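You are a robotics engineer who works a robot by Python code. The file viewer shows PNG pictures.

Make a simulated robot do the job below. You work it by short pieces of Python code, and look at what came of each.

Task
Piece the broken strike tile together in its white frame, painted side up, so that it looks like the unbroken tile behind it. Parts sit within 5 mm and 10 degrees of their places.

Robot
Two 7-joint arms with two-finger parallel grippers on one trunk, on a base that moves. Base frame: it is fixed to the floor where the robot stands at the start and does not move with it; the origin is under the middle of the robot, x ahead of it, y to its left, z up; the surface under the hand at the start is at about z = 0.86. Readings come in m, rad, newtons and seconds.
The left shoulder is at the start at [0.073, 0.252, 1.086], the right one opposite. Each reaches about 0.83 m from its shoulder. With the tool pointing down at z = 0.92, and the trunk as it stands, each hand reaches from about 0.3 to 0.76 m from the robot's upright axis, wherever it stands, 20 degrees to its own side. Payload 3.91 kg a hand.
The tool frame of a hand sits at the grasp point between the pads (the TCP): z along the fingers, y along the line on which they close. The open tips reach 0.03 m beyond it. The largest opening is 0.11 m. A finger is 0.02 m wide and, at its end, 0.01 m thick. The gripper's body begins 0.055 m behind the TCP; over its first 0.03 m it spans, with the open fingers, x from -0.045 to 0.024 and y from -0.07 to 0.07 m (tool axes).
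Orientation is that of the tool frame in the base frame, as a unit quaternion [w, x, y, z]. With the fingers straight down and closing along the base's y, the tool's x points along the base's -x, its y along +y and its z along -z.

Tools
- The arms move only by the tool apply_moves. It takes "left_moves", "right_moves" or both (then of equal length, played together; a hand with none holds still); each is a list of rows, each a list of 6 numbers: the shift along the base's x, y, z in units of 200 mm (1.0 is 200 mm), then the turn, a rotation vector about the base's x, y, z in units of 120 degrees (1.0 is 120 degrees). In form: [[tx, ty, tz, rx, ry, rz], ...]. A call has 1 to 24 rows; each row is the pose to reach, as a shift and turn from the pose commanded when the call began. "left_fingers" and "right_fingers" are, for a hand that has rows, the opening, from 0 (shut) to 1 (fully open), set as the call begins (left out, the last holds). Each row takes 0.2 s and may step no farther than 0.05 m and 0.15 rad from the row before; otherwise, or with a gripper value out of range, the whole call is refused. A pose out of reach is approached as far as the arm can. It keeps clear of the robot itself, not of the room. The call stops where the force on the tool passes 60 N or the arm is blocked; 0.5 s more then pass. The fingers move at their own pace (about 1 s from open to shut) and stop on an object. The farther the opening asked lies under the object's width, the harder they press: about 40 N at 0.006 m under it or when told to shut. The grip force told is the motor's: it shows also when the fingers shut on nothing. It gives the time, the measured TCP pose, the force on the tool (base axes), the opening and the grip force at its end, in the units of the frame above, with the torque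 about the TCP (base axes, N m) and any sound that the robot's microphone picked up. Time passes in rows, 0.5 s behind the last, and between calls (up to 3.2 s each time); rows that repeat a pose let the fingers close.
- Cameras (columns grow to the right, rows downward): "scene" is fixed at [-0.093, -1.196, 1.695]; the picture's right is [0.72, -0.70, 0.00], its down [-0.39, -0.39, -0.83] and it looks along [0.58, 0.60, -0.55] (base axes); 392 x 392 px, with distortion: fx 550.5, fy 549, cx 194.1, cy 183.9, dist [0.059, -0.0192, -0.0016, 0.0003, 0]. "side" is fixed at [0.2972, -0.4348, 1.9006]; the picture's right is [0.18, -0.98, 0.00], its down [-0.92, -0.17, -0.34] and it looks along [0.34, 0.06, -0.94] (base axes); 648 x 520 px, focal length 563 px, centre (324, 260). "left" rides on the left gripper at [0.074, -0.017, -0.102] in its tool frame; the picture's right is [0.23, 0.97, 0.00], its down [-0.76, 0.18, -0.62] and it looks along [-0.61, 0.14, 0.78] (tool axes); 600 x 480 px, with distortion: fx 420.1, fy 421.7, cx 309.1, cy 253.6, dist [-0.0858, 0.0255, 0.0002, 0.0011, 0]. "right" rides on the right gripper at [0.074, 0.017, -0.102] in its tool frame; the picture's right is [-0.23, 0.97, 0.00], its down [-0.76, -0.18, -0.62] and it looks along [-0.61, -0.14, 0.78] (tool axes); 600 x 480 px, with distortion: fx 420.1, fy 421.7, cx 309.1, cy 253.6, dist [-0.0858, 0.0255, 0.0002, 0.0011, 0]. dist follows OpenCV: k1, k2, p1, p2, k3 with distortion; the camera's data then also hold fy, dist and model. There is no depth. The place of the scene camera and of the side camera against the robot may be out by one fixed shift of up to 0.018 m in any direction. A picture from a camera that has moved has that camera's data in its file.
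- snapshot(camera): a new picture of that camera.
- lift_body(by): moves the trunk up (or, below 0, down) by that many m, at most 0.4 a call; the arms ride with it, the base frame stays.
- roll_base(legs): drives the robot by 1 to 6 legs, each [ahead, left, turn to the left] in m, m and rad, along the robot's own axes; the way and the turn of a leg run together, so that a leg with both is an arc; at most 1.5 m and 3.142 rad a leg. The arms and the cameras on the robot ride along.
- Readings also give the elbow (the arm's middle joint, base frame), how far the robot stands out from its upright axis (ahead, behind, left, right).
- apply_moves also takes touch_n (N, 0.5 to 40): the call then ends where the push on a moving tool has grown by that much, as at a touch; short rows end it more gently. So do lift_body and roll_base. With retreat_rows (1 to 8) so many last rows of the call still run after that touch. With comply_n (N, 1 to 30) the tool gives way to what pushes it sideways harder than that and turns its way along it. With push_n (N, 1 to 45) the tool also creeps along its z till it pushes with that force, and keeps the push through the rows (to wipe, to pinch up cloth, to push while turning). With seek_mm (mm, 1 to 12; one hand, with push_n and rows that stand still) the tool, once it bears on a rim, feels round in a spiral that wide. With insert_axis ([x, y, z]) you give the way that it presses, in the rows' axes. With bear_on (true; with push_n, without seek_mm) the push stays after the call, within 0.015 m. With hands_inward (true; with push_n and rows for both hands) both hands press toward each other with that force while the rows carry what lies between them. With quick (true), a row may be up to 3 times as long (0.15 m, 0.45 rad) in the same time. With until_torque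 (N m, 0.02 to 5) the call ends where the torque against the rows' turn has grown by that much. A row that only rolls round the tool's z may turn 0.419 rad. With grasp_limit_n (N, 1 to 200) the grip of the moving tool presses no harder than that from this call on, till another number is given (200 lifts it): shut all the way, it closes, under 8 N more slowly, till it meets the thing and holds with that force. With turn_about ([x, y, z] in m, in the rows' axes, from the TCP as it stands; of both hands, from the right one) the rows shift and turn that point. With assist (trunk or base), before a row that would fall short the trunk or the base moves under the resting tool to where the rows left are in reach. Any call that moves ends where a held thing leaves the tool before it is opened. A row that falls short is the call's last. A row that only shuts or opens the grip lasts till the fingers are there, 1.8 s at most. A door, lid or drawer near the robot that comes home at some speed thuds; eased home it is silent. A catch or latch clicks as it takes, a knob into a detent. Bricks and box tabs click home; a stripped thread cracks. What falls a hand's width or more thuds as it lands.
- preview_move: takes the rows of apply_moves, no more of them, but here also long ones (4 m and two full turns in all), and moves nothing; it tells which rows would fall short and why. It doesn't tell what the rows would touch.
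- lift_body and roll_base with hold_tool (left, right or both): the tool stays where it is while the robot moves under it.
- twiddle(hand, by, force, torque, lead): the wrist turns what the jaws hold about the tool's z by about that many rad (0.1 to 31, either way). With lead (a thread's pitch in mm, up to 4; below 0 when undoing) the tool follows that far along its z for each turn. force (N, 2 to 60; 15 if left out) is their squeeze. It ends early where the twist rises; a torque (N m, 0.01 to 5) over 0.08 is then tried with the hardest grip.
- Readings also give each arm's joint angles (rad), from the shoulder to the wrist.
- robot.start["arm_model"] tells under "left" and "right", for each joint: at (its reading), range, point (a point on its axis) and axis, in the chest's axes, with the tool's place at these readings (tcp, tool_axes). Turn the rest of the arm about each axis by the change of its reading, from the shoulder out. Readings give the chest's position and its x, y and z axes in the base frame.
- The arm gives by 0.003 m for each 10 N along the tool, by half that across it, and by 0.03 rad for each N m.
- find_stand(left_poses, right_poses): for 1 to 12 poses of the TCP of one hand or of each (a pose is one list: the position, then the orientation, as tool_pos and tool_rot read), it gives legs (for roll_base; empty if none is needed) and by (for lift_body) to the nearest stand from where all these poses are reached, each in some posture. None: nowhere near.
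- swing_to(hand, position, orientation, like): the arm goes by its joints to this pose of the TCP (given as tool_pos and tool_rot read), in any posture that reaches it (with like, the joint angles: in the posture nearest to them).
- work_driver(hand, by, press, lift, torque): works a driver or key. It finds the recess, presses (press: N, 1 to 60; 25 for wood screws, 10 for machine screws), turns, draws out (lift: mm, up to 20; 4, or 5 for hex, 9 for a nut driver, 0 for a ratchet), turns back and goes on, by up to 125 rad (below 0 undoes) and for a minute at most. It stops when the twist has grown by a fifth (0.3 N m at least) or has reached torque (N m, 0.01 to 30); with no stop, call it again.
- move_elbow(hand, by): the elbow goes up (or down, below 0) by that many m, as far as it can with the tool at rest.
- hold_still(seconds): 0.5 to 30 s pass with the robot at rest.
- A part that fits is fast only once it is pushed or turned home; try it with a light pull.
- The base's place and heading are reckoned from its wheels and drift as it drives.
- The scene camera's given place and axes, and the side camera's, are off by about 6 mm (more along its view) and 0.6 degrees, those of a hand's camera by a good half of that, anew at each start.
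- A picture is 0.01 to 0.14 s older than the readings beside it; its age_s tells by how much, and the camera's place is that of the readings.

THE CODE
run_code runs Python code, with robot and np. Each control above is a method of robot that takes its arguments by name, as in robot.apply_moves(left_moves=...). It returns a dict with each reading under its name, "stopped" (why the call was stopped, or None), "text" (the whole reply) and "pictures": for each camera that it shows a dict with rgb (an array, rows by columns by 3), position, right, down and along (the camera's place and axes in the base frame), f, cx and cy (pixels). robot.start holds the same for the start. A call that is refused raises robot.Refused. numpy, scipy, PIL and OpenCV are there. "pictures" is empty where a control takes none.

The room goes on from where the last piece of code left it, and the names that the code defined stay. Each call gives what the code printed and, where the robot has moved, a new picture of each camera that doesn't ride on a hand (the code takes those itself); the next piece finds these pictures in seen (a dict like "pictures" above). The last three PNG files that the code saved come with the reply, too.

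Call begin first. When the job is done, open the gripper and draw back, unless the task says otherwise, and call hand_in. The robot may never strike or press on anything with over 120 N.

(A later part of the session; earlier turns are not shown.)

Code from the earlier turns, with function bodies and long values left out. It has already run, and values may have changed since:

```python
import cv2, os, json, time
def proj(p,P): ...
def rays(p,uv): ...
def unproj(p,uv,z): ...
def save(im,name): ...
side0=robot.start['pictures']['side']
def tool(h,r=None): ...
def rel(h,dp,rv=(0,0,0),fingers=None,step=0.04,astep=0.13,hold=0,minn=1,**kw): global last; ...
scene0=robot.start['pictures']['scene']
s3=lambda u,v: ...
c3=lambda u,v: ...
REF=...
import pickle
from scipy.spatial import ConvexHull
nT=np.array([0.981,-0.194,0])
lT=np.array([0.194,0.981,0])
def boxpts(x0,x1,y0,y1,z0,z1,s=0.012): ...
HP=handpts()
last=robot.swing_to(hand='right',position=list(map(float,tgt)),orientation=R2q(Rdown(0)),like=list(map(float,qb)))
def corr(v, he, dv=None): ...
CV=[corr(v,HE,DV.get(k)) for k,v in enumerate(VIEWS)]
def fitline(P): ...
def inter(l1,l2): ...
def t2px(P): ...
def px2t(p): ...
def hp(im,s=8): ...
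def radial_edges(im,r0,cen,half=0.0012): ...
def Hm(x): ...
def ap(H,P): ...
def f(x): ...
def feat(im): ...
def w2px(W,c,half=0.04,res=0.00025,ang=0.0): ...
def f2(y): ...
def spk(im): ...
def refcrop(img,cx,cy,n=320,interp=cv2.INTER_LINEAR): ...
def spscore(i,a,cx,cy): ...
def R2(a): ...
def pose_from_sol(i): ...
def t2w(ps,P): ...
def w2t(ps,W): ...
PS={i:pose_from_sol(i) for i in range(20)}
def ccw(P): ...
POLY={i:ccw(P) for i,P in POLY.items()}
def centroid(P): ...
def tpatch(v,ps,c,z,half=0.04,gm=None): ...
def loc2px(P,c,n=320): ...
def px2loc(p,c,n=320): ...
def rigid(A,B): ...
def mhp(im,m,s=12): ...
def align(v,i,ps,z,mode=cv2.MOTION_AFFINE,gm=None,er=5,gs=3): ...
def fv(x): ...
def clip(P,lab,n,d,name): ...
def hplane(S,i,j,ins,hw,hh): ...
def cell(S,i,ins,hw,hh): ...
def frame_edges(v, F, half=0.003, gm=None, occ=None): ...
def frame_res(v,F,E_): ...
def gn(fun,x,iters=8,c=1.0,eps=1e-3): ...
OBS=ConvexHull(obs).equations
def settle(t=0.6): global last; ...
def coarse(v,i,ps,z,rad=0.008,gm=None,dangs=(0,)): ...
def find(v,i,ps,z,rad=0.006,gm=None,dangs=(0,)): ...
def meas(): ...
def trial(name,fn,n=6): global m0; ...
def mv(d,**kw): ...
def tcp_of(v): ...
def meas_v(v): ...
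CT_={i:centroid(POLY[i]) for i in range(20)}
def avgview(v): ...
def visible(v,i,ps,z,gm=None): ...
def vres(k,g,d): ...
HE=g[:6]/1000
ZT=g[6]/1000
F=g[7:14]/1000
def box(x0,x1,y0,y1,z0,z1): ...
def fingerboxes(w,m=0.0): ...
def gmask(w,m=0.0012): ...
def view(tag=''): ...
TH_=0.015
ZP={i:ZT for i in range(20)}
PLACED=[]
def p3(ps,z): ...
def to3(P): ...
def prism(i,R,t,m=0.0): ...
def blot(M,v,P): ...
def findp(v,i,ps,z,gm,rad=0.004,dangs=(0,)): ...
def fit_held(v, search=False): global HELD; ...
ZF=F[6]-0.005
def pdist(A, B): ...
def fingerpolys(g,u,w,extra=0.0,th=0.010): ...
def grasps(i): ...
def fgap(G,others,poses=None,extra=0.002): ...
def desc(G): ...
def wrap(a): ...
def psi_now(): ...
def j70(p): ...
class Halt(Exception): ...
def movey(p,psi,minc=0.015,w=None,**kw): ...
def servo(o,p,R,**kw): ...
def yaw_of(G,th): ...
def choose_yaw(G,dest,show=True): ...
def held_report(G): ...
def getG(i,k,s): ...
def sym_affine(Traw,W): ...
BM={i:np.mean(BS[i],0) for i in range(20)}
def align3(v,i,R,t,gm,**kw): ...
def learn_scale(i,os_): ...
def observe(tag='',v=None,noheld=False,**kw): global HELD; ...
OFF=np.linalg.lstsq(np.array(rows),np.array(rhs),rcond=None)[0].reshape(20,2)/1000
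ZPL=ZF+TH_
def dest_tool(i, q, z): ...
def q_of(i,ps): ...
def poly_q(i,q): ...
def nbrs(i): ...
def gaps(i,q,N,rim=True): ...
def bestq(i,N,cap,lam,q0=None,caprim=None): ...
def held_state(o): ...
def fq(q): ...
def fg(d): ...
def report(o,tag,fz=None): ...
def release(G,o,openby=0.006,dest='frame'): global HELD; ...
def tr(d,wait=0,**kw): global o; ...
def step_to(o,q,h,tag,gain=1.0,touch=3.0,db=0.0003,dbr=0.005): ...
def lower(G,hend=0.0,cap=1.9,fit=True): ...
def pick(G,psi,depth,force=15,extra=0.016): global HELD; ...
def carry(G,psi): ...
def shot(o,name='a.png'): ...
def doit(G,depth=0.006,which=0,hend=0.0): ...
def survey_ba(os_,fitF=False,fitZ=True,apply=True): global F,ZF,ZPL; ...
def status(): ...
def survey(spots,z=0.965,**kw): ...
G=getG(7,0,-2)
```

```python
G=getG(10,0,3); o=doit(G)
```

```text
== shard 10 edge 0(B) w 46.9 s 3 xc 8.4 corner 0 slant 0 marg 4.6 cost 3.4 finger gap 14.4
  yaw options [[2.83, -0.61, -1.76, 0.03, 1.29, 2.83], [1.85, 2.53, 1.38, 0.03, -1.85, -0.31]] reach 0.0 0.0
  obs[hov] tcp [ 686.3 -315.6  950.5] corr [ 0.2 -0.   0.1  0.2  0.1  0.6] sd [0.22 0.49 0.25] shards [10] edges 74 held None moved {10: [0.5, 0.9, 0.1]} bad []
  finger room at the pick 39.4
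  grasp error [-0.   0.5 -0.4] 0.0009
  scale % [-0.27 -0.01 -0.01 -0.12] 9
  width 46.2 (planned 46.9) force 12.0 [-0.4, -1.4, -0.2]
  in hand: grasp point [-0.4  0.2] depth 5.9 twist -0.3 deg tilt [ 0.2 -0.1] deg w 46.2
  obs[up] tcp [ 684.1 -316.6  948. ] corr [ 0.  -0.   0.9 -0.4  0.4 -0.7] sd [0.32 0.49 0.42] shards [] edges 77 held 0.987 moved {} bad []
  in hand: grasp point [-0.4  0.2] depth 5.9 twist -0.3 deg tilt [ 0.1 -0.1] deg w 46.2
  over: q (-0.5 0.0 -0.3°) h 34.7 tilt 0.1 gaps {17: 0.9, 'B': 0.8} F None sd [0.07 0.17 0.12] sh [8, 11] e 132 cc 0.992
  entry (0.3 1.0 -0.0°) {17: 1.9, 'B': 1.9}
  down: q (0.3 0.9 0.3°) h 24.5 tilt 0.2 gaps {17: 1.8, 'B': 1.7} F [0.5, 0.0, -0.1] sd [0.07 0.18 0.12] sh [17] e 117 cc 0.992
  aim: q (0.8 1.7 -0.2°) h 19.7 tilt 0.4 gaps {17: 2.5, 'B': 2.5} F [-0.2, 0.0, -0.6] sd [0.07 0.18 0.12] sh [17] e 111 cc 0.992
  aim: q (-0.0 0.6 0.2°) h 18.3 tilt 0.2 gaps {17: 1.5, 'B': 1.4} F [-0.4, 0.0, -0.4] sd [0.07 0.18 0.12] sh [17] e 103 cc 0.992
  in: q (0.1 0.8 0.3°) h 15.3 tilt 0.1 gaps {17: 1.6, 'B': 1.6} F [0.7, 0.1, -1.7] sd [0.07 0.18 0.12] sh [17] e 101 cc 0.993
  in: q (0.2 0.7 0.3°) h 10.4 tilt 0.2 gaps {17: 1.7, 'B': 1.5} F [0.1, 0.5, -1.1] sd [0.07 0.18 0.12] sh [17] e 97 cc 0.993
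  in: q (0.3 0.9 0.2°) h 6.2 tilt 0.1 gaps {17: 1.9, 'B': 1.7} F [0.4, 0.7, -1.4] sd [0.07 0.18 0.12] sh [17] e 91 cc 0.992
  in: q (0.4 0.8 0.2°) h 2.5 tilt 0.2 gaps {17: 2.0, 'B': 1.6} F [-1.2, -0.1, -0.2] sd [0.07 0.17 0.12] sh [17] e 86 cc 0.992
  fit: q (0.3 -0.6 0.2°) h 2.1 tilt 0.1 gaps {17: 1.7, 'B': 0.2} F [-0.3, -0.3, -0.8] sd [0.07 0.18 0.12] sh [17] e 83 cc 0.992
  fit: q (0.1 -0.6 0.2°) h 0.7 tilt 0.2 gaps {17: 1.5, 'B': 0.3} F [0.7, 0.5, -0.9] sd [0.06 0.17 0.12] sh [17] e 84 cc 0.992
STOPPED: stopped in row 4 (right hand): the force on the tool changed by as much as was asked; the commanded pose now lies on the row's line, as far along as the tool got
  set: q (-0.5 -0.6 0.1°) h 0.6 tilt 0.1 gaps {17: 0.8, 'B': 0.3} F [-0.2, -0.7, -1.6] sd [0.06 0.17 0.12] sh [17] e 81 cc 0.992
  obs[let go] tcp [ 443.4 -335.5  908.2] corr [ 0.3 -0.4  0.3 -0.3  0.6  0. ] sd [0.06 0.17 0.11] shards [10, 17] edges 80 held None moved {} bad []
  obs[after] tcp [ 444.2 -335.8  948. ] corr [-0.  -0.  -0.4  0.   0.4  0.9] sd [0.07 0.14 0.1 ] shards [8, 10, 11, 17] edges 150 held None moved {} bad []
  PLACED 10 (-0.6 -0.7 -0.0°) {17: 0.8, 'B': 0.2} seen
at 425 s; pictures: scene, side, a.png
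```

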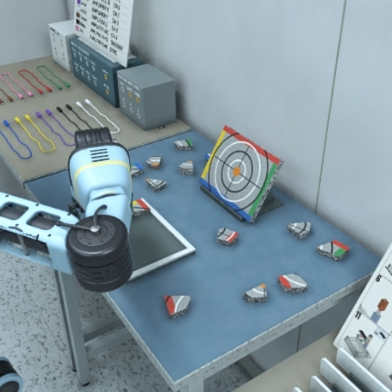

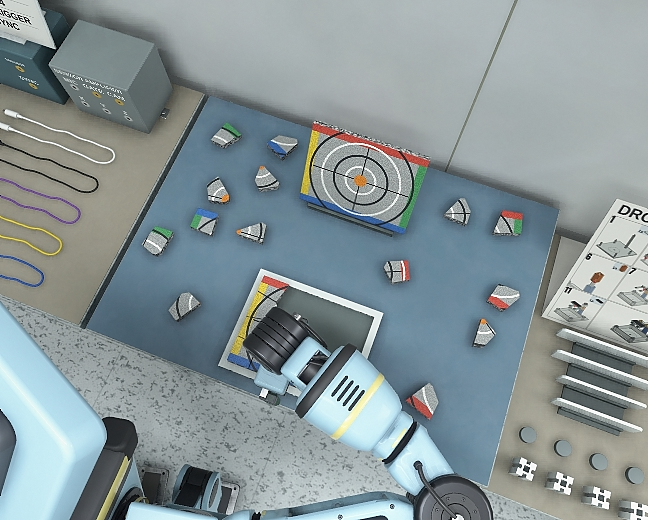

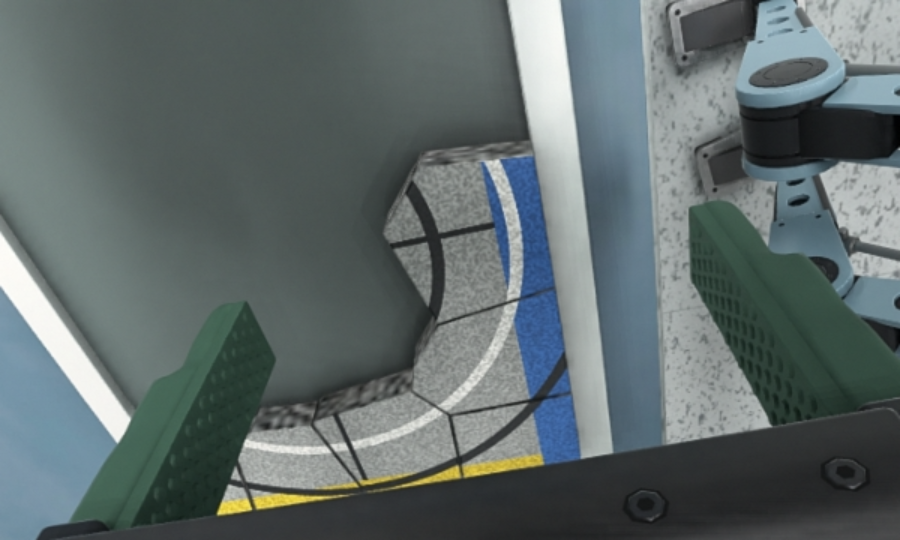

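```python
G=getG(4,3,6); o=doit(G)
```

```text
== shard 4 edge 3(1) w 44.5 s 6 xc -4.0 corner 1 slant 4 marg 0.0 cost 5.2 finger gap 32.9
  yaw options [[2.28, -0.06, 3.02, 0.09, 0.96, -2.28], [2.18, 3.08, -0.12, 0.09, -2.18, 0.86]] reach 0.0 0.0
  obs[hov] tcp [ 711.5 -112.3  948.9] corr [ 0.1  0.1 -0.4  0.2 -0.2 -0.1] sd [0.13 0.13 0.16] shards [3, 4, 5] edges 0 held None moved {} bad []
  finger room at the pick 28.0
  grasp error [-0.1  0.3  0.3] 0.0048
  scale % [0.09 0.01 0.01 0.35] 8
  width 43.8 (planned 44.5) force 11.9 [-0.1, -0.2, -0.3]
  in hand: grasp point [0.2 0.1] depth 6.2 twist 0.2 deg tilt [-0.2  0.3] deg w 43.8
  obs[up] tcp [ 710.9 -113.1  949.1] corr [ 0.6  0.6 -0.   0.2 -0.2 -0. ] sd [0.14 0.13 0.19] shards [3, 5] edges 0 held 0.941 moved {} bad []
  in hand: grasp point [0.2 0.1] depth 6.3 twist 0.1 deg tilt [-0.2  0.3] deg w 43.8
  over: q (2.5 -0.0 0.2°) h 33.7 tilt 0.4 gaps {'R': -1.7, 'B': 0.8} F None sd [0.07 0.1  0.17] sh [10] e 146 cc 0.963
  entry (-1.0 1.0 0.0°) {'R': 1.9, 'B': 1.9}
  down: q (-2.1 1.2 0.2°) h 12.5 tilt 0.2 gaps {'R': 2.9, 'B': 2.1} F [-0.2, 0.2, -1.2] sd [0.07 0.1  0.15] sh [10] e 123 cc 0.957
  aim: q (-1.4 1.0 0.1°) h 10.0 tilt 0.1 gaps {'R': 2.2, 'B': 1.9} F [-0.3, -0.8, -0.6] sd [0.07 0.09 0.15] sh [10] e 101 cc 0.956
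  aim: q (-1.3 1.0 0.1°) h 8.7 tilt 0.2 gaps {'R': 2.1, 'B': 1.9} F [0.0, -0.2, 0.6] sd [0.07 0.09 0.15] sh [10] e 100 cc 0.956
  in: q (-0.4 1.3 0.1°) h 4.2 tilt 0.2 gaps {'R': 1.3, 'B': 2.2} F [-0.3, -0.1, -0.6] sd [0.07 0.09 0.15] sh [10] e 98 cc 0.956
  in: q (-0.4 1.3 0.1°) h 2.1 tilt 0.2 gaps {'R': 1.3, 'B': 2.2} F [0.5, 0.2, -0.3] sd [0.07 0.09 0.15] sh [10] e 98 cc 0.954
  fit: q (0.2 -0.6 0.2°) h 1.3 tilt 0.1 gaps {'R': 0.6, 'B': 0.2} F [0.6, 0.3, -0.6] sd [0.07 0.1  0.15] sh [10] e 93 cc 0.955
STOPPED: stopped in row 4 (right hand): the force on the tool changed by as much as was asked; the commanded pose now lies on the row's line, as far along as the tool got
  set: q (0.4 -0.7 0.1°) h 0.1 tilt 0.2 gaps {'R': 0.5, 'B': 0.2} F [0.0, -0.2, 0.8] sd [0.07 0.1  0.15] sh [10] e 93 cc 0.955
  obs[let go] tcp [ 420.7 -422.5  907.4] corr [-0.6 -0.   0.6 -0.2 -0.1  0.2] sd [0.06 0.09 0.12] shards [4, 10] edges 101 held None moved {} bad []
  obs[after] tcp [ 420.9 -422.7  946.7] corr [-0.6  0.1 -0.4 -0.   0.   0. ] sd [0.08 0.1  0.15] shards [4, 10] edges 186 held None moved {} bad []
  PLACED 4 (0.5 -0.6 0.2°) {'R': 0.3, 'B': 0.3} seen
at 456 s; pictures: scene, side, a.png
```

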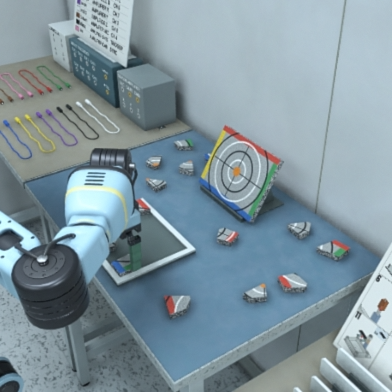

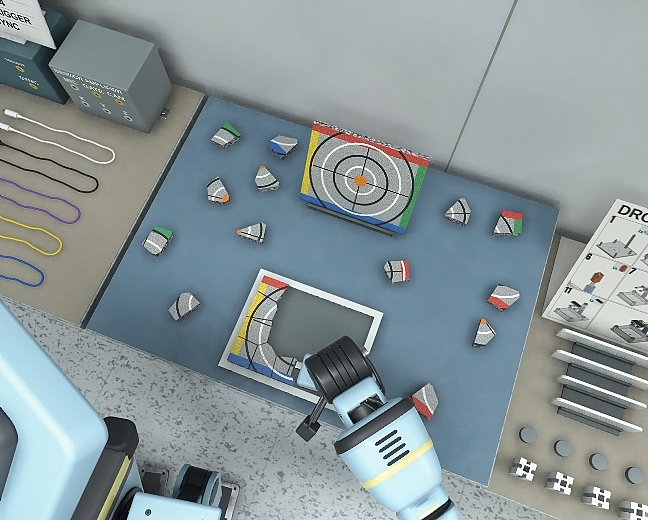

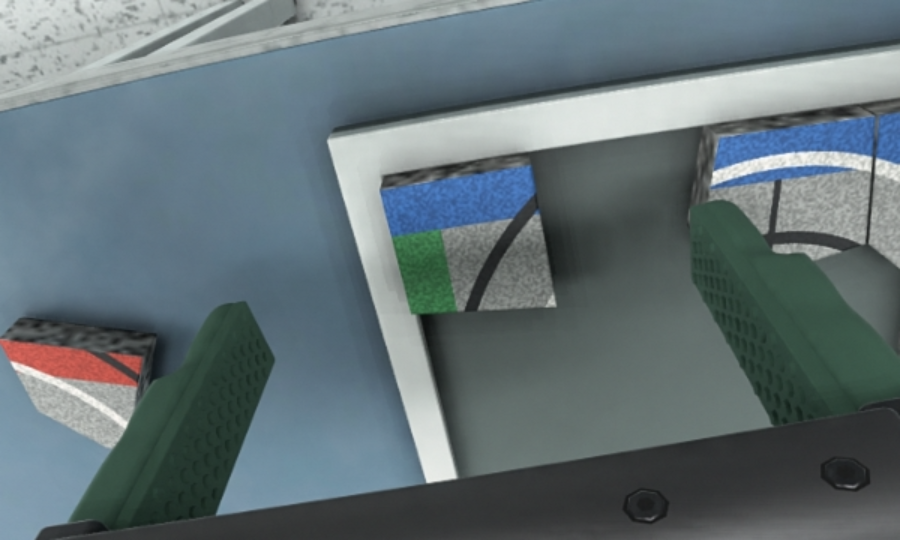

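```python
def clear(p,R,HPs=None):
    W=(HP if HPs is None else HPs)@R.T+p
    d=(W@OBS[:,:3].T+OBS[:,3]).max(1).min()
    wall=(0.985-W@nT).min(); poster=np.maximum(W@lT+0.68,0.78-W@nT).min()
    return min(d,wall,poster),W[:,2].min()
def shift_map(T_):
    global F,REF,OBS
    for i in range(20): PS[i]=np.r_[t2w(T_,PS[i][:2]),PS[i][2]+T_[2]]
    F[:3]=np.r_[t2w(T_,F[:2]),F[2]+T_[2]]; REF[:,:2]=t2w(T_,REF[:,:2])
    OBS=ConvexHull(np.r_[REF,REF[:2]+nT*0.02,np.c_[(REF[:2]+nT*0.06)[:,:2],[0.86,0.86]],REF[2:]-nT*0.025]).equations
def relocalize(spots,z=0.975):
    for rnd in range(2):
        A=[];B=[]
        for xy,psi in (spots[:1] if rnd==0 else spots):
            movey(np.r_[xy,z],psi,fingers=1.0); v=view('rl'); gm=gmask(v['w'])
            for i in range(20):
                if np.linalg.norm(v['position'][:2]-t2w(PS[i],CT_[i]))>0.22 or visible(v,i,PS[i],ZP[i],gm)<0.8: continue
                a=findp(v,i,PS[i],ZP[i],gm,0.02 if rnd==0 else 0.005,np.deg2rad([0,1.5,-1.5]) if rnd==0 else (0,))
                if a and a['cc']>0.93: A.append(t2w(PS[i],a['T'])); B.append(unproj(v,a['uv'],ZP[i])[:,:2])
        A=np.concatenate(A);B=np.concatenate(B); T_=rigid(A,B); print('  map shift',((t2w(T_,F[:2])-F[:2])*1000).round(1),round(np.rad2deg(T_[2]),2),'deg; n',len(A)//4,'rms',(np.std(t2w(T_,A)-B)*1000).round(2)); shift_map(T_)
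def drive(x,y,hd):
    global last
    x0,y0,h0=last['robot x, y, heading']; d=R2(-h0)@[x-x0,y-y0]
    last=robot.roll_base(legs=[[float(d[0]),float(d[1]),0.0],[0.0,0.0,float(hd-h0)]] if abs(hd-h0)>0.02 else [[float(d[0]),float(d[1]),0.0]])
    print(last['stopped'],last['robot x, y, heading'],last['right_tool_pos'],last['right_elbow'],last['stands out'])
def save_state(): pickle.dump(dict(PS=PS,ZP=ZP,F=F,PLACED=PLACED,HE=HE,POLY=POLY,BM=BM,ZPL=ZPL,ZT=ZT,OFF=OFF),open('state.pkl','wb'))
save_state()
movey([0.46,-0.36,1.0],0.2)
drive(0.125,-0.254,0.25)
relocalize([(t2w(F[:3],[-0.03,0.02]),1.3),(t2w(F[:3],[0.06,-0.03]),1.3),((0.60,-0.63),0.0)])
```

```text
None [0.1226, -0.2568, 0.23] [0.5553, -0.4974, 1.0] [0.4271, -0.7673, 1.1107] [0.414, 0.3, 0.649, 0.641]
  map shift [-1.5  0.6] -0.28 deg; n 4 rms 0.06
Traceback (most recent call last):
  File "code55", line 31, in <module>
    relocalize([(t2w(F[:3],[-0.03,0.02]),1.3),(t2w(F[:3],[0.06,-0.03]),1.3),((0.60,-0.63),0.0)])
    ~~~~~~~~~~^^^^^^^^^^^^^^^^^^^^^^^^^^^^^^^^^^^^^^^^^^^^^^^^^^^^^^^^^^^^^^^^^^^^^^^^^^^^^^^^^^
  File "code55", line 16, in relocalize
    movey(np.r_[xy,z],psi,fingers=1.0); v=view('rl'); gm=gmask(v['w'])
    ~~~~~^^^^^^^^^^^^^^^^^^^^^^^^^^^^^
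  File "code43", line 16, in movey
    if 'every row is in reach' not in t: raise Halt(t)
                                         ^^^^^^^^^^^^^
Halt: right hand would fall short: row 2 (row 2: joint 4 at its end (1 is at the shoulder); short by 0.024 m and 0.0 rad; the last pose is in reach with the trunk moved by -0.1 m; with assist the robot looks for a place from which the rows are in reach)
at 465 s; pictures: scene, side
```

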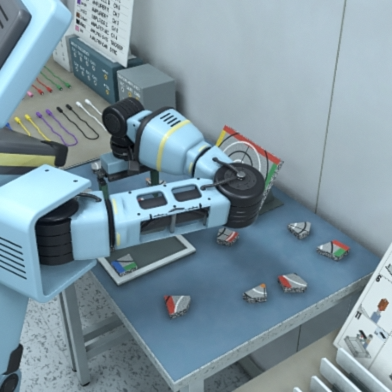

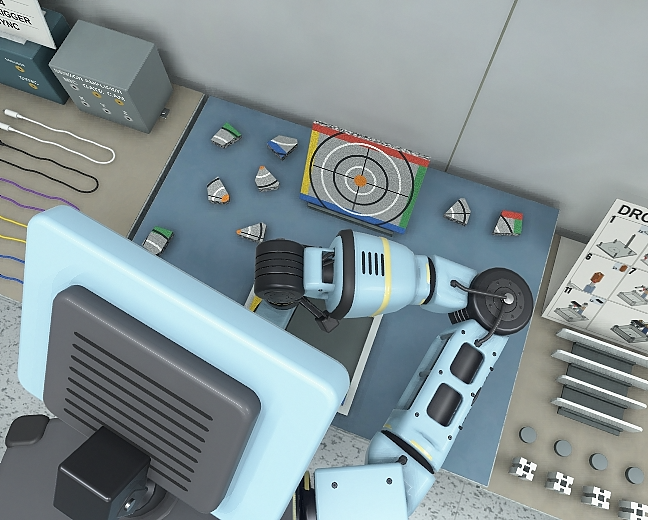

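```python
relocalize([(t2w(F[:3],[-0.03,0.03]),1.3),((0.64,-0.50),0.0),((0.60,-0.66),0.0),((0.76,-0.665),-0.2)])
o=observe('far',wide=(13,14)); shot(o); print(last['right_joint angles'],last['right_elbow'])
for G in [getG(14,4,-6),getG(14,1,-10),getG(14,1,-6),getG(13,4,0),getG(13,0,0),getG(16,0,-10),getG(16,3,-2),getG(16,3,-5),getG(16,3,-8),getG(16,3,1),getG(16,3,4)]:
    print(G['i'],desc(G),'gap %.1f'%(fgap(G,PLACED)*1000)); choose_yaw(G,F[:3])
```

```text
map shift [-0.4 -0.4] -0.18 deg; n 4 rms 0.09
  map shift [-0.2  0.5] 0.05 deg; n 9 rms 0.29
  obs[far] tcp [ 760.7 -665.1  974.1] corr [-0.   0.   0.3 -0.1 -0.1 -0. ] sd [0.5  0.5  0.29] shards [13, 14] edges 0 held None moved {13: [-0.4, -0.5, -0.1], 14: [0.5, 0.1, 0.0]} bad []
[1.997, 1.197, -1.288, 1.314, 1.487, -1.759, 0.539] [0.4613, -0.7368, 1.1089]
14 edge 4(0) w 48.7 s -6 xc -11.9 corner 0 slant 0 marg 4.1 cost 5.1 gap 50.0
  yaw options [[13.04, -1.46, -1.63, -0.02, 1.59, 3.04], [11.56, 1.68, 1.51, -0.02, -1.56, -0.11]] reach 0.0 0.0
14 edge 1(T) w 47.1 s -10 xc 0.0 corner 1 slant 8 marg -0.0 cost 5.8 gap 50.0
  yaw options [[11.47, 1.54, 1.38, -0.02, -1.47, -0.01], [13.13, -1.6, -1.77, -0.02, 1.67, 3.13]] reach 0.0 0.0
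14 edge 1(T) w 47.7 s -6 xc 4.0 corner 1 slant 8 marg -0.0 cost 6.5 gap 50.0
  yaw options [[11.46, 1.54, 1.38, -0.02, -1.46, -0.0], [13.14, -1.6, -1.77, -0.02, 1.68, 3.14]] reach 0.0 0.0
13 edge 4(2) w 50.6 s 0 xc -0.7 corner 0 slant 0 marg 9.3 cost 0.2 gap 24.5
  yaw options [[12.39, -1.85, 4.05, -0.02, 2.19, -2.39], [10.95, 1.29, 0.91, -0.01, -0.95, 0.75]] reach 0.0 0.0
13 edge 0(0) w 52.7 s 0 xc 2.5 corner 0 slant 0 marg 7.5 cost 0.9 gap 22.0
  yaw options [[11.62, 0.46, 0.08, -0.01, -0.08, 1.62], [13.06, -2.68, 3.22, -0.04, 3.06, -1.52]] reach 0.0 0.0
16 edge 0(T) w 45.3 s -10 xc 0.0 corner 1 slant 14 marg -0.0 cost 8.0 gap 14.8
  yaw options [[2.49, -2.06, 1.38, 0.04, 2.49, 0.21], [2.93, 1.08, 4.52, 0.02, -0.65, -2.93]] reach 0.0 0.0
16 edge 3(9) w 47.3 s -2 xc -7.4 corner 0 slant 0 marg 4.6 cost 2.9 gap -1.1
  yaw options [[13.11, 1.33, -1.52, 0.0, -0.93, 3.11], [2.22, -1.81, 1.63, 0.05, 2.22, -0.03]] reach 0.0 0.0
16 edge 3(9) w 47.3 s -5 xc -7.4 corner 0 slant 0 marg 7.6 cost 3.3 gap -1.9
  yaw options [[13.11, 1.33, -1.52, 0.0, -0.93, 3.11], [2.21, -1.81, 1.63, 0.04, 2.21, -0.03]] reach 0.0 0.0
16 edge 3(9) w 47.3 s -8 xc -7.4 corner 0 slant 0 marg 9.4 cost 3.8 gap -2.6
  yaw options [[13.12, 1.33, -1.52, 0.0, -0.94, 3.12], [2.2, -1.81, 1.63, 0.04, 2.2, -0.02]] reach 0.0 0.0
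16 edge 3(9) w 47.3 s 1 xc -7.4 corner 0 slant 0 marg 1.6 cost 4.6 gap -0.4
  yaw options [[13.11, 1.33, -1.52, 0.0, -0.92, 3.11], [2.22, -1.81, 1.63, 0.05, 2.22, -0.04]] reach 0.0 0.0
16 edge 3(9) w 46.9 s 4 xc -6.0 corner 1 slant 14 marg 0.0 cost 9.2 gap 2.5
  yaw options [[13.1, 1.33, -1.52, 0.0, -0.91, 3.1], [2.23, -1.81, 1.63, 0.05, 2.23, -0.04]] reach 0.0 0.0
at 472 s; pictures: scene, side, a.png
```

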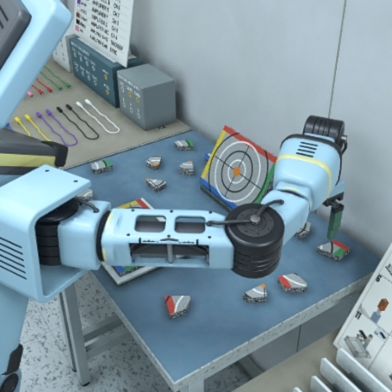

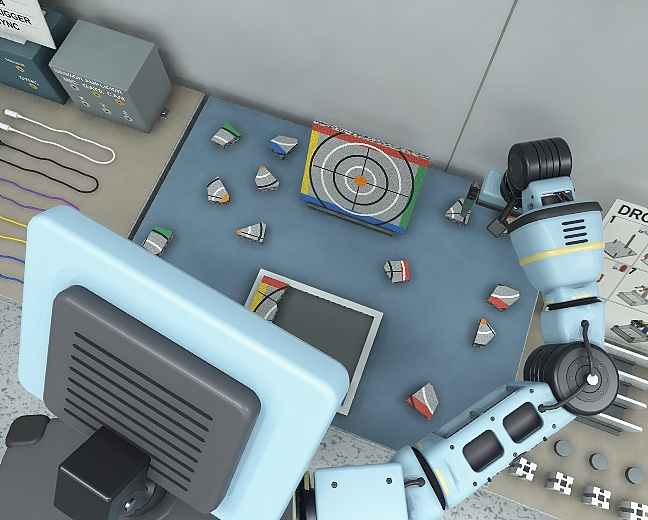

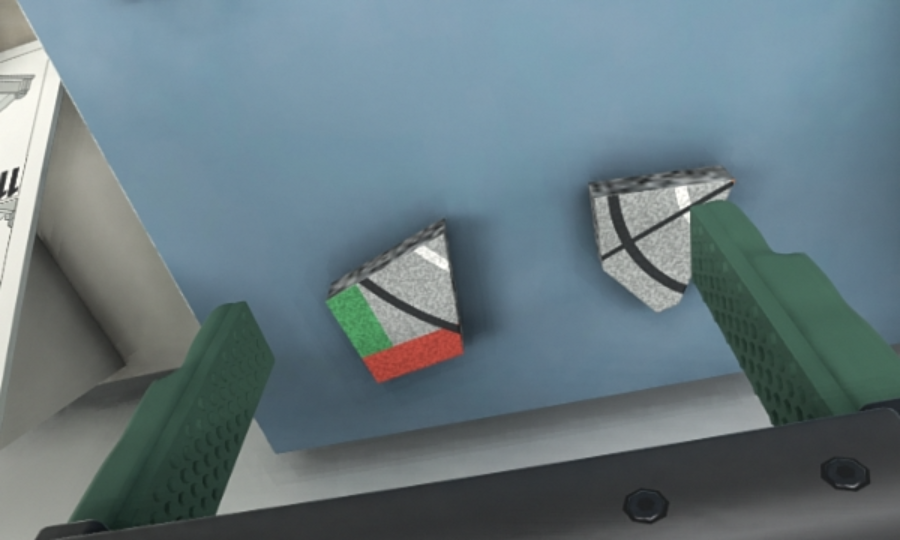

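```python
sd_=seen['side']; sc_=seen['scene']
save(cv2.resize(sd_['rgb'][0:330,400:648],None,fx=4,fy=4,interpolation=cv2.INTER_CUBIC),'a.png')
save(cv2.resize(sc_['rgb'][60:300,200:392],None,fx=5,fy=5,interpolation=cv2.INTER_CUBIC),'b.png')
# the seam in the wall, as the crossing of two planes of sight
def plane(p,a,b): d=rays(p,[a,b]); n=np.cross(d[0],d[1]); return n/np.linalg.norm(n),p['position']
n1,p1=plane(side0,s3(1235,0),s3(1098,335)); n2,p2=plane(scene0,c3(1037,0),c3(948,638))
for z in (0.9,1.1):
    X=np.linalg.solve(np.stack([n1,n2,[0,0,1]]),[n1@p1,n2@p2,z]); print('seam',X,X@nT,X@lT)
print('table far corner',unproj(o['v'],[[275/1.5,452/1.5]],ZT-TH_)@np.stack([nT,lT],1))
for k in (35,38,39):
    pass
print('seam by hand camera',[ (lambda X:(X,X@nT))(np.linalg.solve(np.stack([plane(CV[k],a,b)[0],n2,[0,0,1]]),[plane(CV[k],a,b)[0]@CV[k]['position'],n2@p2,0.9])) for k,a,b in [(35,(158/.8,(422-288)/.8),(160/.8,(555-288)/.8))]])
print(tool('right')[0]@np.stack([nT,lT],1))
```

```text
seam [ 0.9388 -0.5898  0.9   ] 1.0353669346268797 -0.3964595388002593
seam [ 0.9357 -0.5886  1.1   ] 1.0321308194363772 -0.39586670950264113
table far corner [[ 0.9923 -0.6292]]
seam by hand camera [(array([ 0.9415, -0.5882,  0.9   ]), np.float64(1.0377137958255735))]
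[ 0.8754 -0.505 ]
at 472 s; pictures: a.png, b.png
```

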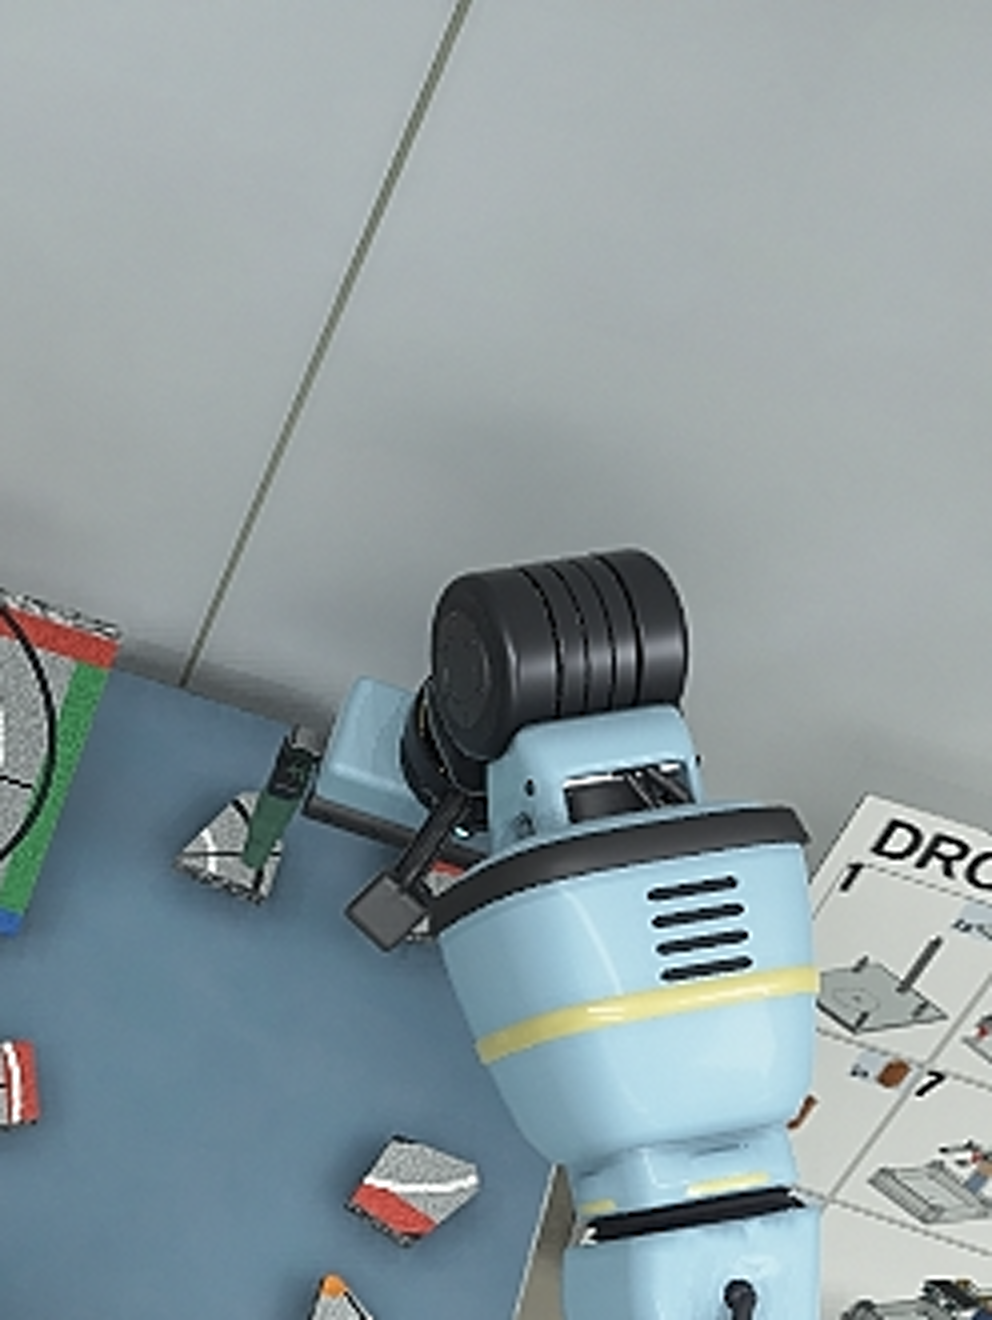

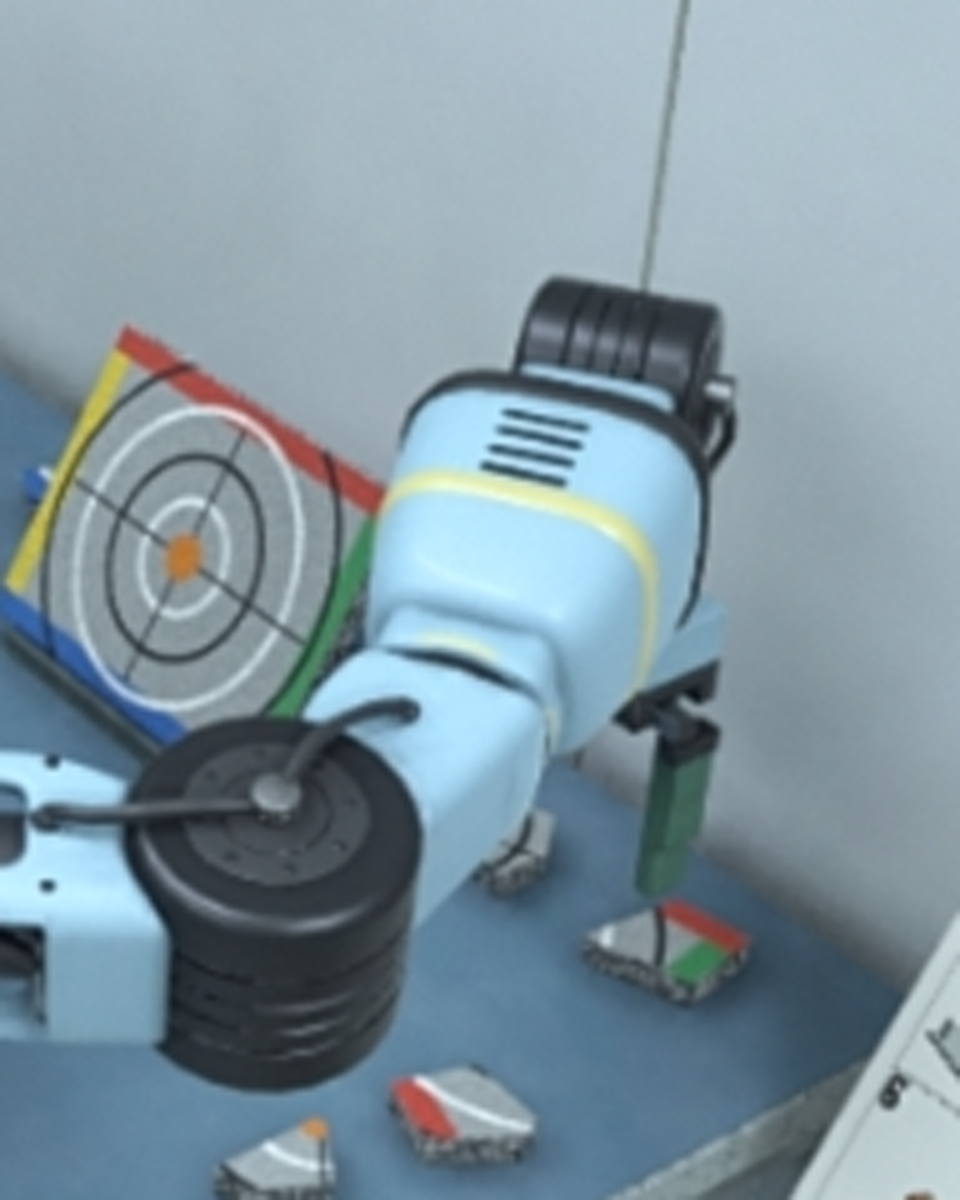

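```python
cyl=np.array([[0.06*np.cos(a),0.06*np.sin(a),z] for a in np.linspace(0,2*np.pi,32,endpoint=False) for z in np.arange(-0.25,-0.12,0.012)])
def handpts(w=0.11):
    return np.r_[boxpts(-.012,.012,w/2,w/2+.017,-.055,.03),boxpts(-.012,.012,-w/2-.017,-w/2,-.055,.03),
        boxpts(-.045,.026,-.07,.07,-.13,-.055),cyl,boxpts(.055,.10,-.003,.04,-.135,-.085)]
HP=handpts()
def clear(p,R,HPs=None):
    W=(HP if HPs is None else HPs)@R.T+p
    d=(W@OBS[:,:3].T+OBS[:,3]).max(1).min()
    wall=(1.022-W@nT).min(); poster=np.maximum(W@lT+0.68,0.78-W@nT).min()
    return min(d,wall,poster),W[:,2].min()
for G in [getG(14,4,-6),getG(14,2,6),getG(13,4,0),getG(13,0,0)]:
    print(G['i'],desc(G),'gap %.1f'%(fgap(G,PLACED)*1000)); choose_yaw(G,F[:3])
G=getG(14,2,6); o=doit(G)
```

```text
14 edge 4(0) w 48.7 s -6 xc -11.9 corner 0 slant 0 marg 4.1 cost 5.1 gap 50.0
  yaw options [[3.04, -1.46, -1.63, 0.02, 1.59, 3.04], [1.56, 1.68, 1.51, 0.02, -1.56, -0.11]] reach 0.0 0.0
14 edge 2(19) w 49.3 s 6 xc 12.0 corner 0 slant 0 marg 4.0 cost 5.1 gap 50.0
  yaw options [[12.72, 2.84, 2.68, 0.01, -2.72, -1.27], [1.87, -0.3, -0.46, 0.05, 0.42, 1.87]] reach 0.0 0.0
13 edge 4(2) w 50.6 s 0 xc -0.7 corner 0 slant 0 marg 9.3 cost 0.2 gap 24.5
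  yaw options [[12.39, -1.85, 4.05, -0.01, 2.19, -2.39], [0.95, 1.29, 0.91, 0.03, -0.95, 0.75]] reach 0.0 0.0
13 edge 0(0) w 52.7 s 0 xc 2.5 corner 0 slant 0 marg 7.5 cost 0.9 gap 22.0
  yaw options [[11.62, 0.46, 0.08, 0.0, -0.08, 1.62], [13.06, -2.68, 3.22, 0.01, 3.06, -1.52]] reach 0.0 0.0
== shard 14 edge 2(19) w 49.3 s 6 xc 12.0 corner 0 slant 0 marg 4.0 cost 5.1 finger gap 50.0
  yaw options [[12.72, 2.84, 2.68, 0.01, -2.72, -1.27], [1.87, -0.3, -0.46, 0.05, 0.42, 1.87]] reach 0.0 0.0
  obs[hov] tcp [ 792.8 -710.8  949.4] corr [ 0.3 -0.2 -0.4 -0.2 -0.  -0.2] sd [0.19 0.17 0.2 ] shards [13, 14] edges 0 held None moved {} bad []
  finger room at the pick 37.9
  grasp error [0.2 0.7 0. ] 0.0036
  scale % [-0.24 -0.09 -0.09 -0.41] 5
  width 48.3 (planned 49.3) force 11.9 [0.5, -0.2, -0.6]
  in hand: grasp point [0.1 0.1] depth 6.0 twist -0.1 deg tilt [0.1 0.1] deg w 48.3
  obs[up] tcp [ 791.8 -710.6  948. ] corr [ 0.5  0.   0.  -0.  -0.1 -0.2] sd [0.2  0.17 0.25] shards [13] edges 0 held 0.984 moved {} bad []
  in hand: grasp point [0.1 0.1] depth 6.0 twist -0.1 deg tilt [0.1 0.1] deg w 48.3
  over: q (1.1 -0.3 -0.2°) h 33.3 tilt 0.1 gaps {'R': -0.3, 'T': 1.1} F None sd [0.24 0.21 0.39] sh [] e 145 cc 0.976
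  entry (-1.0 -1.0 0.0°) {'R': 1.9, 'T': 1.9}
  down: q (-2.2 -0.5 0.3°) h 14.6 tilt 0.1 gaps {'R': 3.0, 'T': 1.3} F [0.3, -0.4, -1.2] sd [0.25 0.22 0.37] sh [] e 128 cc 0.976
  aim: q (0.4 -0.7 -0.2°) h 9.4 tilt 0.1 gaps {'R': 0.4, 'T': 1.5} F [0.0, 0.9, -1.0] sd [0.25 0.22 0.36] sh [] e 123 cc 0.977
  aim: q (-1.0 -0.8 -0.2°) h 8.8 tilt 0.1 gaps {'R': 1.8, 'T': 1.7} F [-0.1, 0.0, -0.8] sd [0.24 0.22 0.35] sh [] e 124 cc 0.977
  in: q (-0.8 -1.0 -0.2°) h 4.9 tilt 0.0 gaps {'R': 1.6, 'T': 1.8} F [0.6, 0.5, -2.1] sd [0.25 0.22 0.35] sh [] e 121 cc 0.977
  in: q (-1.8 -0.7 -0.2°) h 2.0 tilt 0.0 gaps {'R': 2.6, 'T': 1.6} F [-0.5, -1.1, -0.8] sd [0.24 0.22 0.34] sh [] e 119 cc 0.977
  fit: q (-0.4 -0.4 -0.2°) h 1.9 tilt 0.1 gaps {'R': 1.2, 'T': 1.3} F [-0.7, 0.4, -1.5] sd [0.24 0.21 0.33] sh [] e 121 cc 0.977
  fit: q (0.8 0.4 -0.2°) h 1.2 tilt 0.1 gaps {'R': 0.0, 'T': 0.4} F [0.1, 1.4, -1.1] sd [0.25 0.23 0.36] sh [] e 120 cc 0.977
  fit: q (0.8 0.4 -0.1°) h 1.2 tilt 0.1 gaps {'R': 0.0, 'T': 0.4} F [-1.0, 1.9, -1.3] sd [0.25 0.22 0.36] sh [] e 120 cc 0.977
  fit: q (0.7 0.4 -0.1°) h 1.6 tilt 0.3 gaps {'R': 0.2, 'T': 0.5} F [-1.6, 2.7, -3.0] sd [0.24 0.22 0.35] sh [] e 119 cc 0.977
STOPPED: stopped in row 2 (right hand): the force on the tool changed by as much as was asked; the commanded pose now lies on the row's line, as far along as the tool got
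  set: q (0.7 0.3 -0.0°) h 1.5 tilt 0.3 gaps {'R': 0.2, 'T': 0.6} F [-0.1, 1.3, -1.3] sd [0.24 0.22 0.35] sh [] e 119 cc 0.977
Traceback (most recent call last):
  File "code58", line 14, in <module>
    G=getG(14,2,6); o=doit(G)
                      ~~~~^^^
  File "code48", line 73, in doit
    if abs(o['h']-hend)>0.0012 or o['tilt']>1.5: raise Halt('not seated')
                                                 ^^^^^^^^^^^^^^^^^^^^^^^^
Halt: not seated
at 496 s; pictures: scene, side
```

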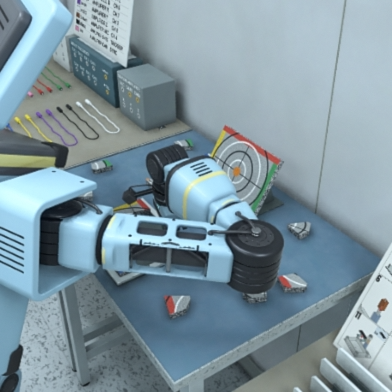

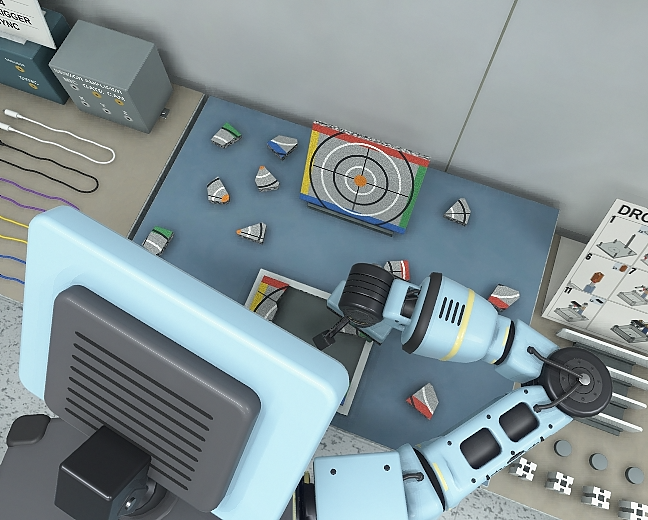

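```python
def setdown(o):
    rel('right',(0,0,-o['h']-0.0015),step=0.0007,touch_n=2.5); fz=last['right_ft_force']; return report(observe('set',verbose=False),'set',fz)
o=report(observe('now',verbose=False),'now')
d=R2(F[2])@[-0.0008,0]; rel('right',np.r_[d,0],hold=1); settle(); o=report(observe('ease',verbose=False),'ease',last['right_ft_force'])
o=setdown(o); shot(o)
```

```text
now: q (0.7 0.3 -0.1°) h 1.5 tilt 0.3 gaps {'R': 0.2, 'T': 0.5} F None sd [0.24 0.22 0.35] sh [] e 119 cc 0.977
  ease: q (0.7 0.2 -0.1°) h 1.3 tilt 0.1 gaps {'R': 0.1, 'T': 0.7} F [-1.9, 2.2, -0.5] sd [0.24 0.22 0.34] sh [] e 118 cc 0.977
STOPPED: stopped in row 4 (right hand): the force on the tool changed by as much as was asked; the commanded pose now lies on the row's line, as far along as the tool got
  set: q (0.7 0.5 -0.1°) h 0.1 tilt 0.2 gaps {'R': 0.2, 'T': 0.4} F [-0.2, 0.6, -0.8] sd [0.25 0.22 0.34] sh [] e 117 cc 0.976
at 499 s; pictures: scene, side, a.png
```

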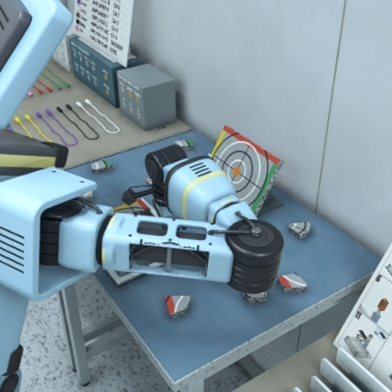

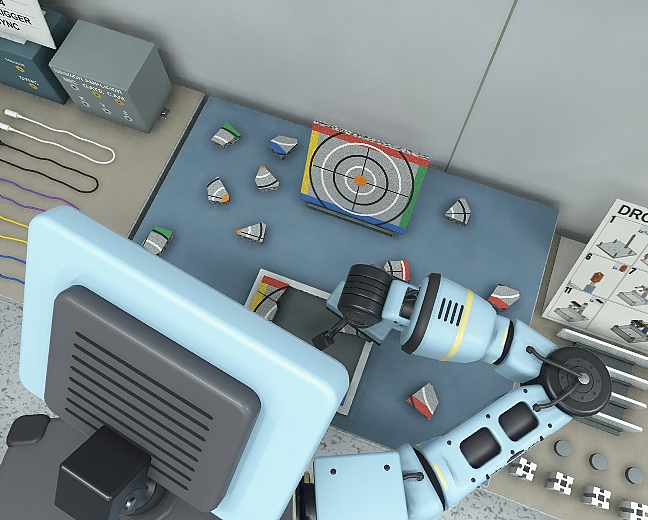

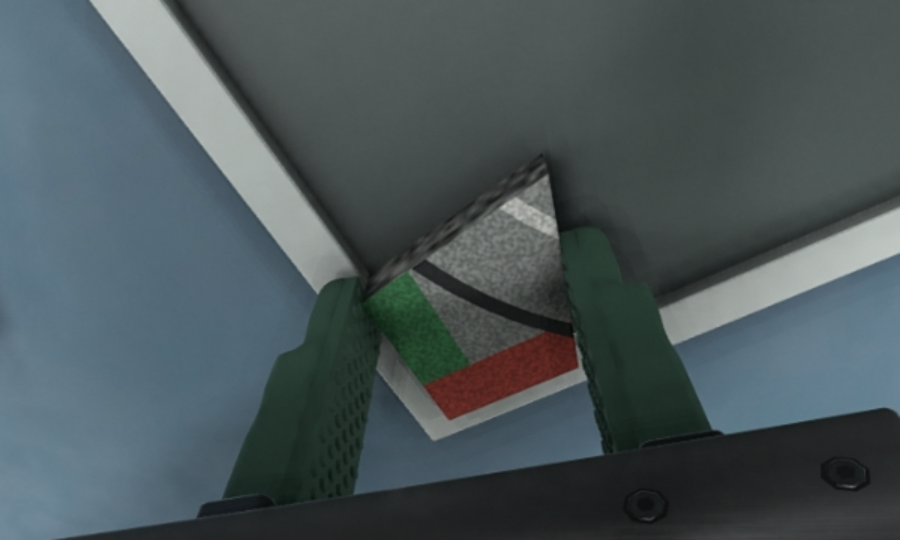

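```python
o=release(G,o)
def lower(G,hend=0.0,cap=1.9,fit=True):
    i=G['i']; o=report(observe('over',verbose=False),'over'); N=nbrs(i)
    qin=bestq(i,N,cap,0.03); gin=gaps(i,qin,N); print('  entry',fq(qin),fg(gin))
    hob=TH_ if N else 0.005
    o,st=step_to(o,qin,hob+0.008,'down',touch=None,dbr=0.002)
    hs=[hob+0.005,hob+0.0035]+[hob+0.002]*8
    for n,h in enumerate(hs):
        qin=bestq(i,o['N'],cap,0.03); need=min(1.2,min(gaps(i,qin,o['N']).values())-0.35)
        if n>=2 and min(o['g'].values())>=need and o['tilt']<0.7: break
        o,st=step_to(o,qin,h,'aim',gain=1.0 if n<1 else 0.7)
        if st: raise Halt('touch while aiming')
    else: raise Halt('could not aim')
    hlow=max(hend,0.002)
    while o['h']>hlow+0.0007:
        h=max(hlow,o['h']-0.004); qin=bestq(i,o['N'],cap,0.03); ok=min(o['g'].values())>min(0.7,need)
        o,st=step_to(o,qin,h,'in',gain=0 if ok else 0.6,dbr=0.02 if ok else 0.008)
        if st: raise Halt('touch while entering')
    for n in range(4 if fit else 0):
        qf=bestq(i,o['N'],0.6,0.05,caprim=0.45); e=(o['q']-qf)*[1000,1000,25]
        if np.abs(e).max()<0.45: break
        o,st=step_to(o,qf,max(hend,0.0015),'fit',gain=0.7,dbr=0.008)
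        if st: print('  touched while fitting'); break
    if hend==0:
        o=setdown(o)
        if o['h']>0.001: o=setdown(o)
    return o
G=getG(16,0,-10); o=doit(G)
```

```text
obs[let go] tcp [ 539.1 -444.7  907.5] corr [-0.8 -0.1 -0.1  0.3  0.2 -0.3] sd [0.14 0.11 0.16] shards [14] edges 132 held None moved {} bad []
  obs[after] tcp [ 539.7 -444.6  947.4] corr [-0.7  0.1 -1.4  0.1  0.3  0. ] sd [0.15 0.13 0.24] shards [14] edges 183 held None moved {} bad []
  PLACED 14 (0.8 0.5 -0.0°) {'R': 0.1, 'T': 0.4} seen
== shard 16 edge 0(T) w 45.3 s -10 xc 0.0 corner 1 slant 14 marg -0.0 cost 8.0 finger gap 14.8
  yaw options [[2.49, -2.06, 1.38, 0.06, 2.49, 0.21], [2.93, 1.08, 4.52, 0.03, -0.65, -2.93]] reach 0.0 0.0
  obs[hov] tcp [ 648.1 -698.4  949.2] corr [ 0.4  0.1 -0.2 -0.1 -0.2  0. ] sd [0.22 0.17 0.23] shards [16, 18] edges 0 held None moved {} bad []
  finger room at the pick 17.2
  grasp error [-0.2 -0.2  0.3] 0.0033
  scale % [-0.2  -0.1  -0.1  -0.02] 9
  width 44.7 (planned 45.3) force 12.2 [-0.3, 0.2, -0.4]
  in hand: grasp point [-0.6  0.4] depth 6.3 twist -0.2 deg tilt [0.1 0.1] deg w 44.7
  obs[up] tcp [ 649.3 -698.1  947.2] corr [-0.1 -0.   0.2  0.   0.1 -0.1] sd [0.26 0.18 0.31] shards [18] edges 0 held 0.979 moved {} bad []
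  in hand: grasp point [-0.7  0.4] depth 6.3 twist -0.3 deg tilt [0.1 0.1] deg w 44.7
  over: q (-1.0 -0.3 -0.0°) h 33.4 tilt 0.4 gaps {15: 0.7, 7: 0.8, 'T': 1.2} F None sd [0.08 0.13 0.12] sh [8, 11, 15, 17] e 121 cc 0.97
  entry (0.7 -0.9 -0.0°) {15: 2.5, 7: 1.8, 'T': 1.8}
  down: q (-0.3 -0.1 0.2°) h 22.8 tilt 0.2 gaps {15: 1.3, 7: 1.5, 'T': 0.9} F [-0.1, 0.2, -0.1] sd [0.07 0.13 0.11] sh [8, 11, 15, 17] e 72 cc 0.973
  aim: q (0.6 -1.1 0.1°) h 19.8 tilt 0.2 gaps {15: 2.4, 7: 1.6, 'T': 2.0} F [-0.4, -0.2, 0.0] sd [0.07 0.12 0.11] sh [8, 11, 15, 17] e 71 cc 0.974
  aim: q (0.8 -1.0 0.1°) h 18.5 tilt 0.3 gaps {15: 2.6, 7: 1.9, 'T': 1.9} F [1.0, -0.7, -0.2] sd [0.09 0.16 0.16] sh [8, 15] e 70 cc 0.974
  in: q (1.2 -1.1 0.1°) h 15.1 tilt 0.3 gaps {15: 3.0, 7: 2.2, 'T': 1.9} F [-0.4, -0.7, -0.1] sd [0.09 0.2  0.16] sh [8] e 70 cc 0.974
  in: q (2.2 -1.3 0.0°) h 10.6 tilt 0.2 gaps {15: 4.0, 7: 2.8, 'T': 2.2} F [0.7, -0.3, -0.5] sd [0.09 0.16 0.15] sh [8, 15] e 68 cc 0.973
  in: q (2.1 -1.1 0.0°) h 7.2 tilt 0.3 gaps {15: 3.8, 7: 2.8, 'T': 2.0} F [-0.6, -0.1, -0.4] sd [0.08 0.16 0.15] sh [8, 15] e 65 cc 0.974
  in: q (1.9 -1.0 0.1°) h 2.2 tilt 0.3 gaps {15: 3.6, 7: 2.7, 'T': 1.9} F [-0.1, -0.4, -0.5] sd [0.08 0.16 0.14] sh [8, 15] e 60 cc 0.973
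  fit: q (0.1 -1.0 0.0°) h 2.1 tilt 0.3 gaps {15: 1.9, 7: 1.3, 'T': 1.9} F [0.4, -0.8, -0.7] sd [0.08 0.16 0.14] sh [8, 15] e 60 cc 0.974
  fit: q (-0.4 0.5 0.0°) h 1.2 tilt 0.2 gaps {15: 1.0, 7: 1.7, 'T': 0.4} F [-0.6, -1.1, -0.7] sd [0.08 0.15 0.14] sh [8, 15] e 61 cc 0.973
STOPPED: stopped in row 4 (right hand): the force on the tool changed by as much as was asked; the commanded pose now lies on the row's line, as far along as the tool got
  set: q (-0.4 0.4 0.0°) h 0.3 tilt 0.1 gaps {15: 1.0, 7: 1.7, 'T': 0.5} F [0.4, -0.5, 0.6] sd [0.08 0.15 0.14] sh [8, 15] e 60 cc 0.973
  obs[let go] tcp [ 571.8 -326.7  907.4] corr [-0.4  0.4  0.2 -0.1 -0.3  1.1] sd [0.07 0.14 0.12] shards [8, 15, 16] edges 67 held None moved {} bad []
  obs[after] tcp [ 571.6 -326.8  947.6] corr [-0.4  0.2 -0.2 -0.2 -0.4  0.8] sd [0.09 0.12 0.13] shards [7, 15, 16, 17] edges 147 held None moved {} bad []
  PLACED 16 (-0.6 0.5 -0.0°) {15: 0.8, 7: 1.5, 'T': 0.4} seen
at 540 s; pictures: scene, side, a.png
```

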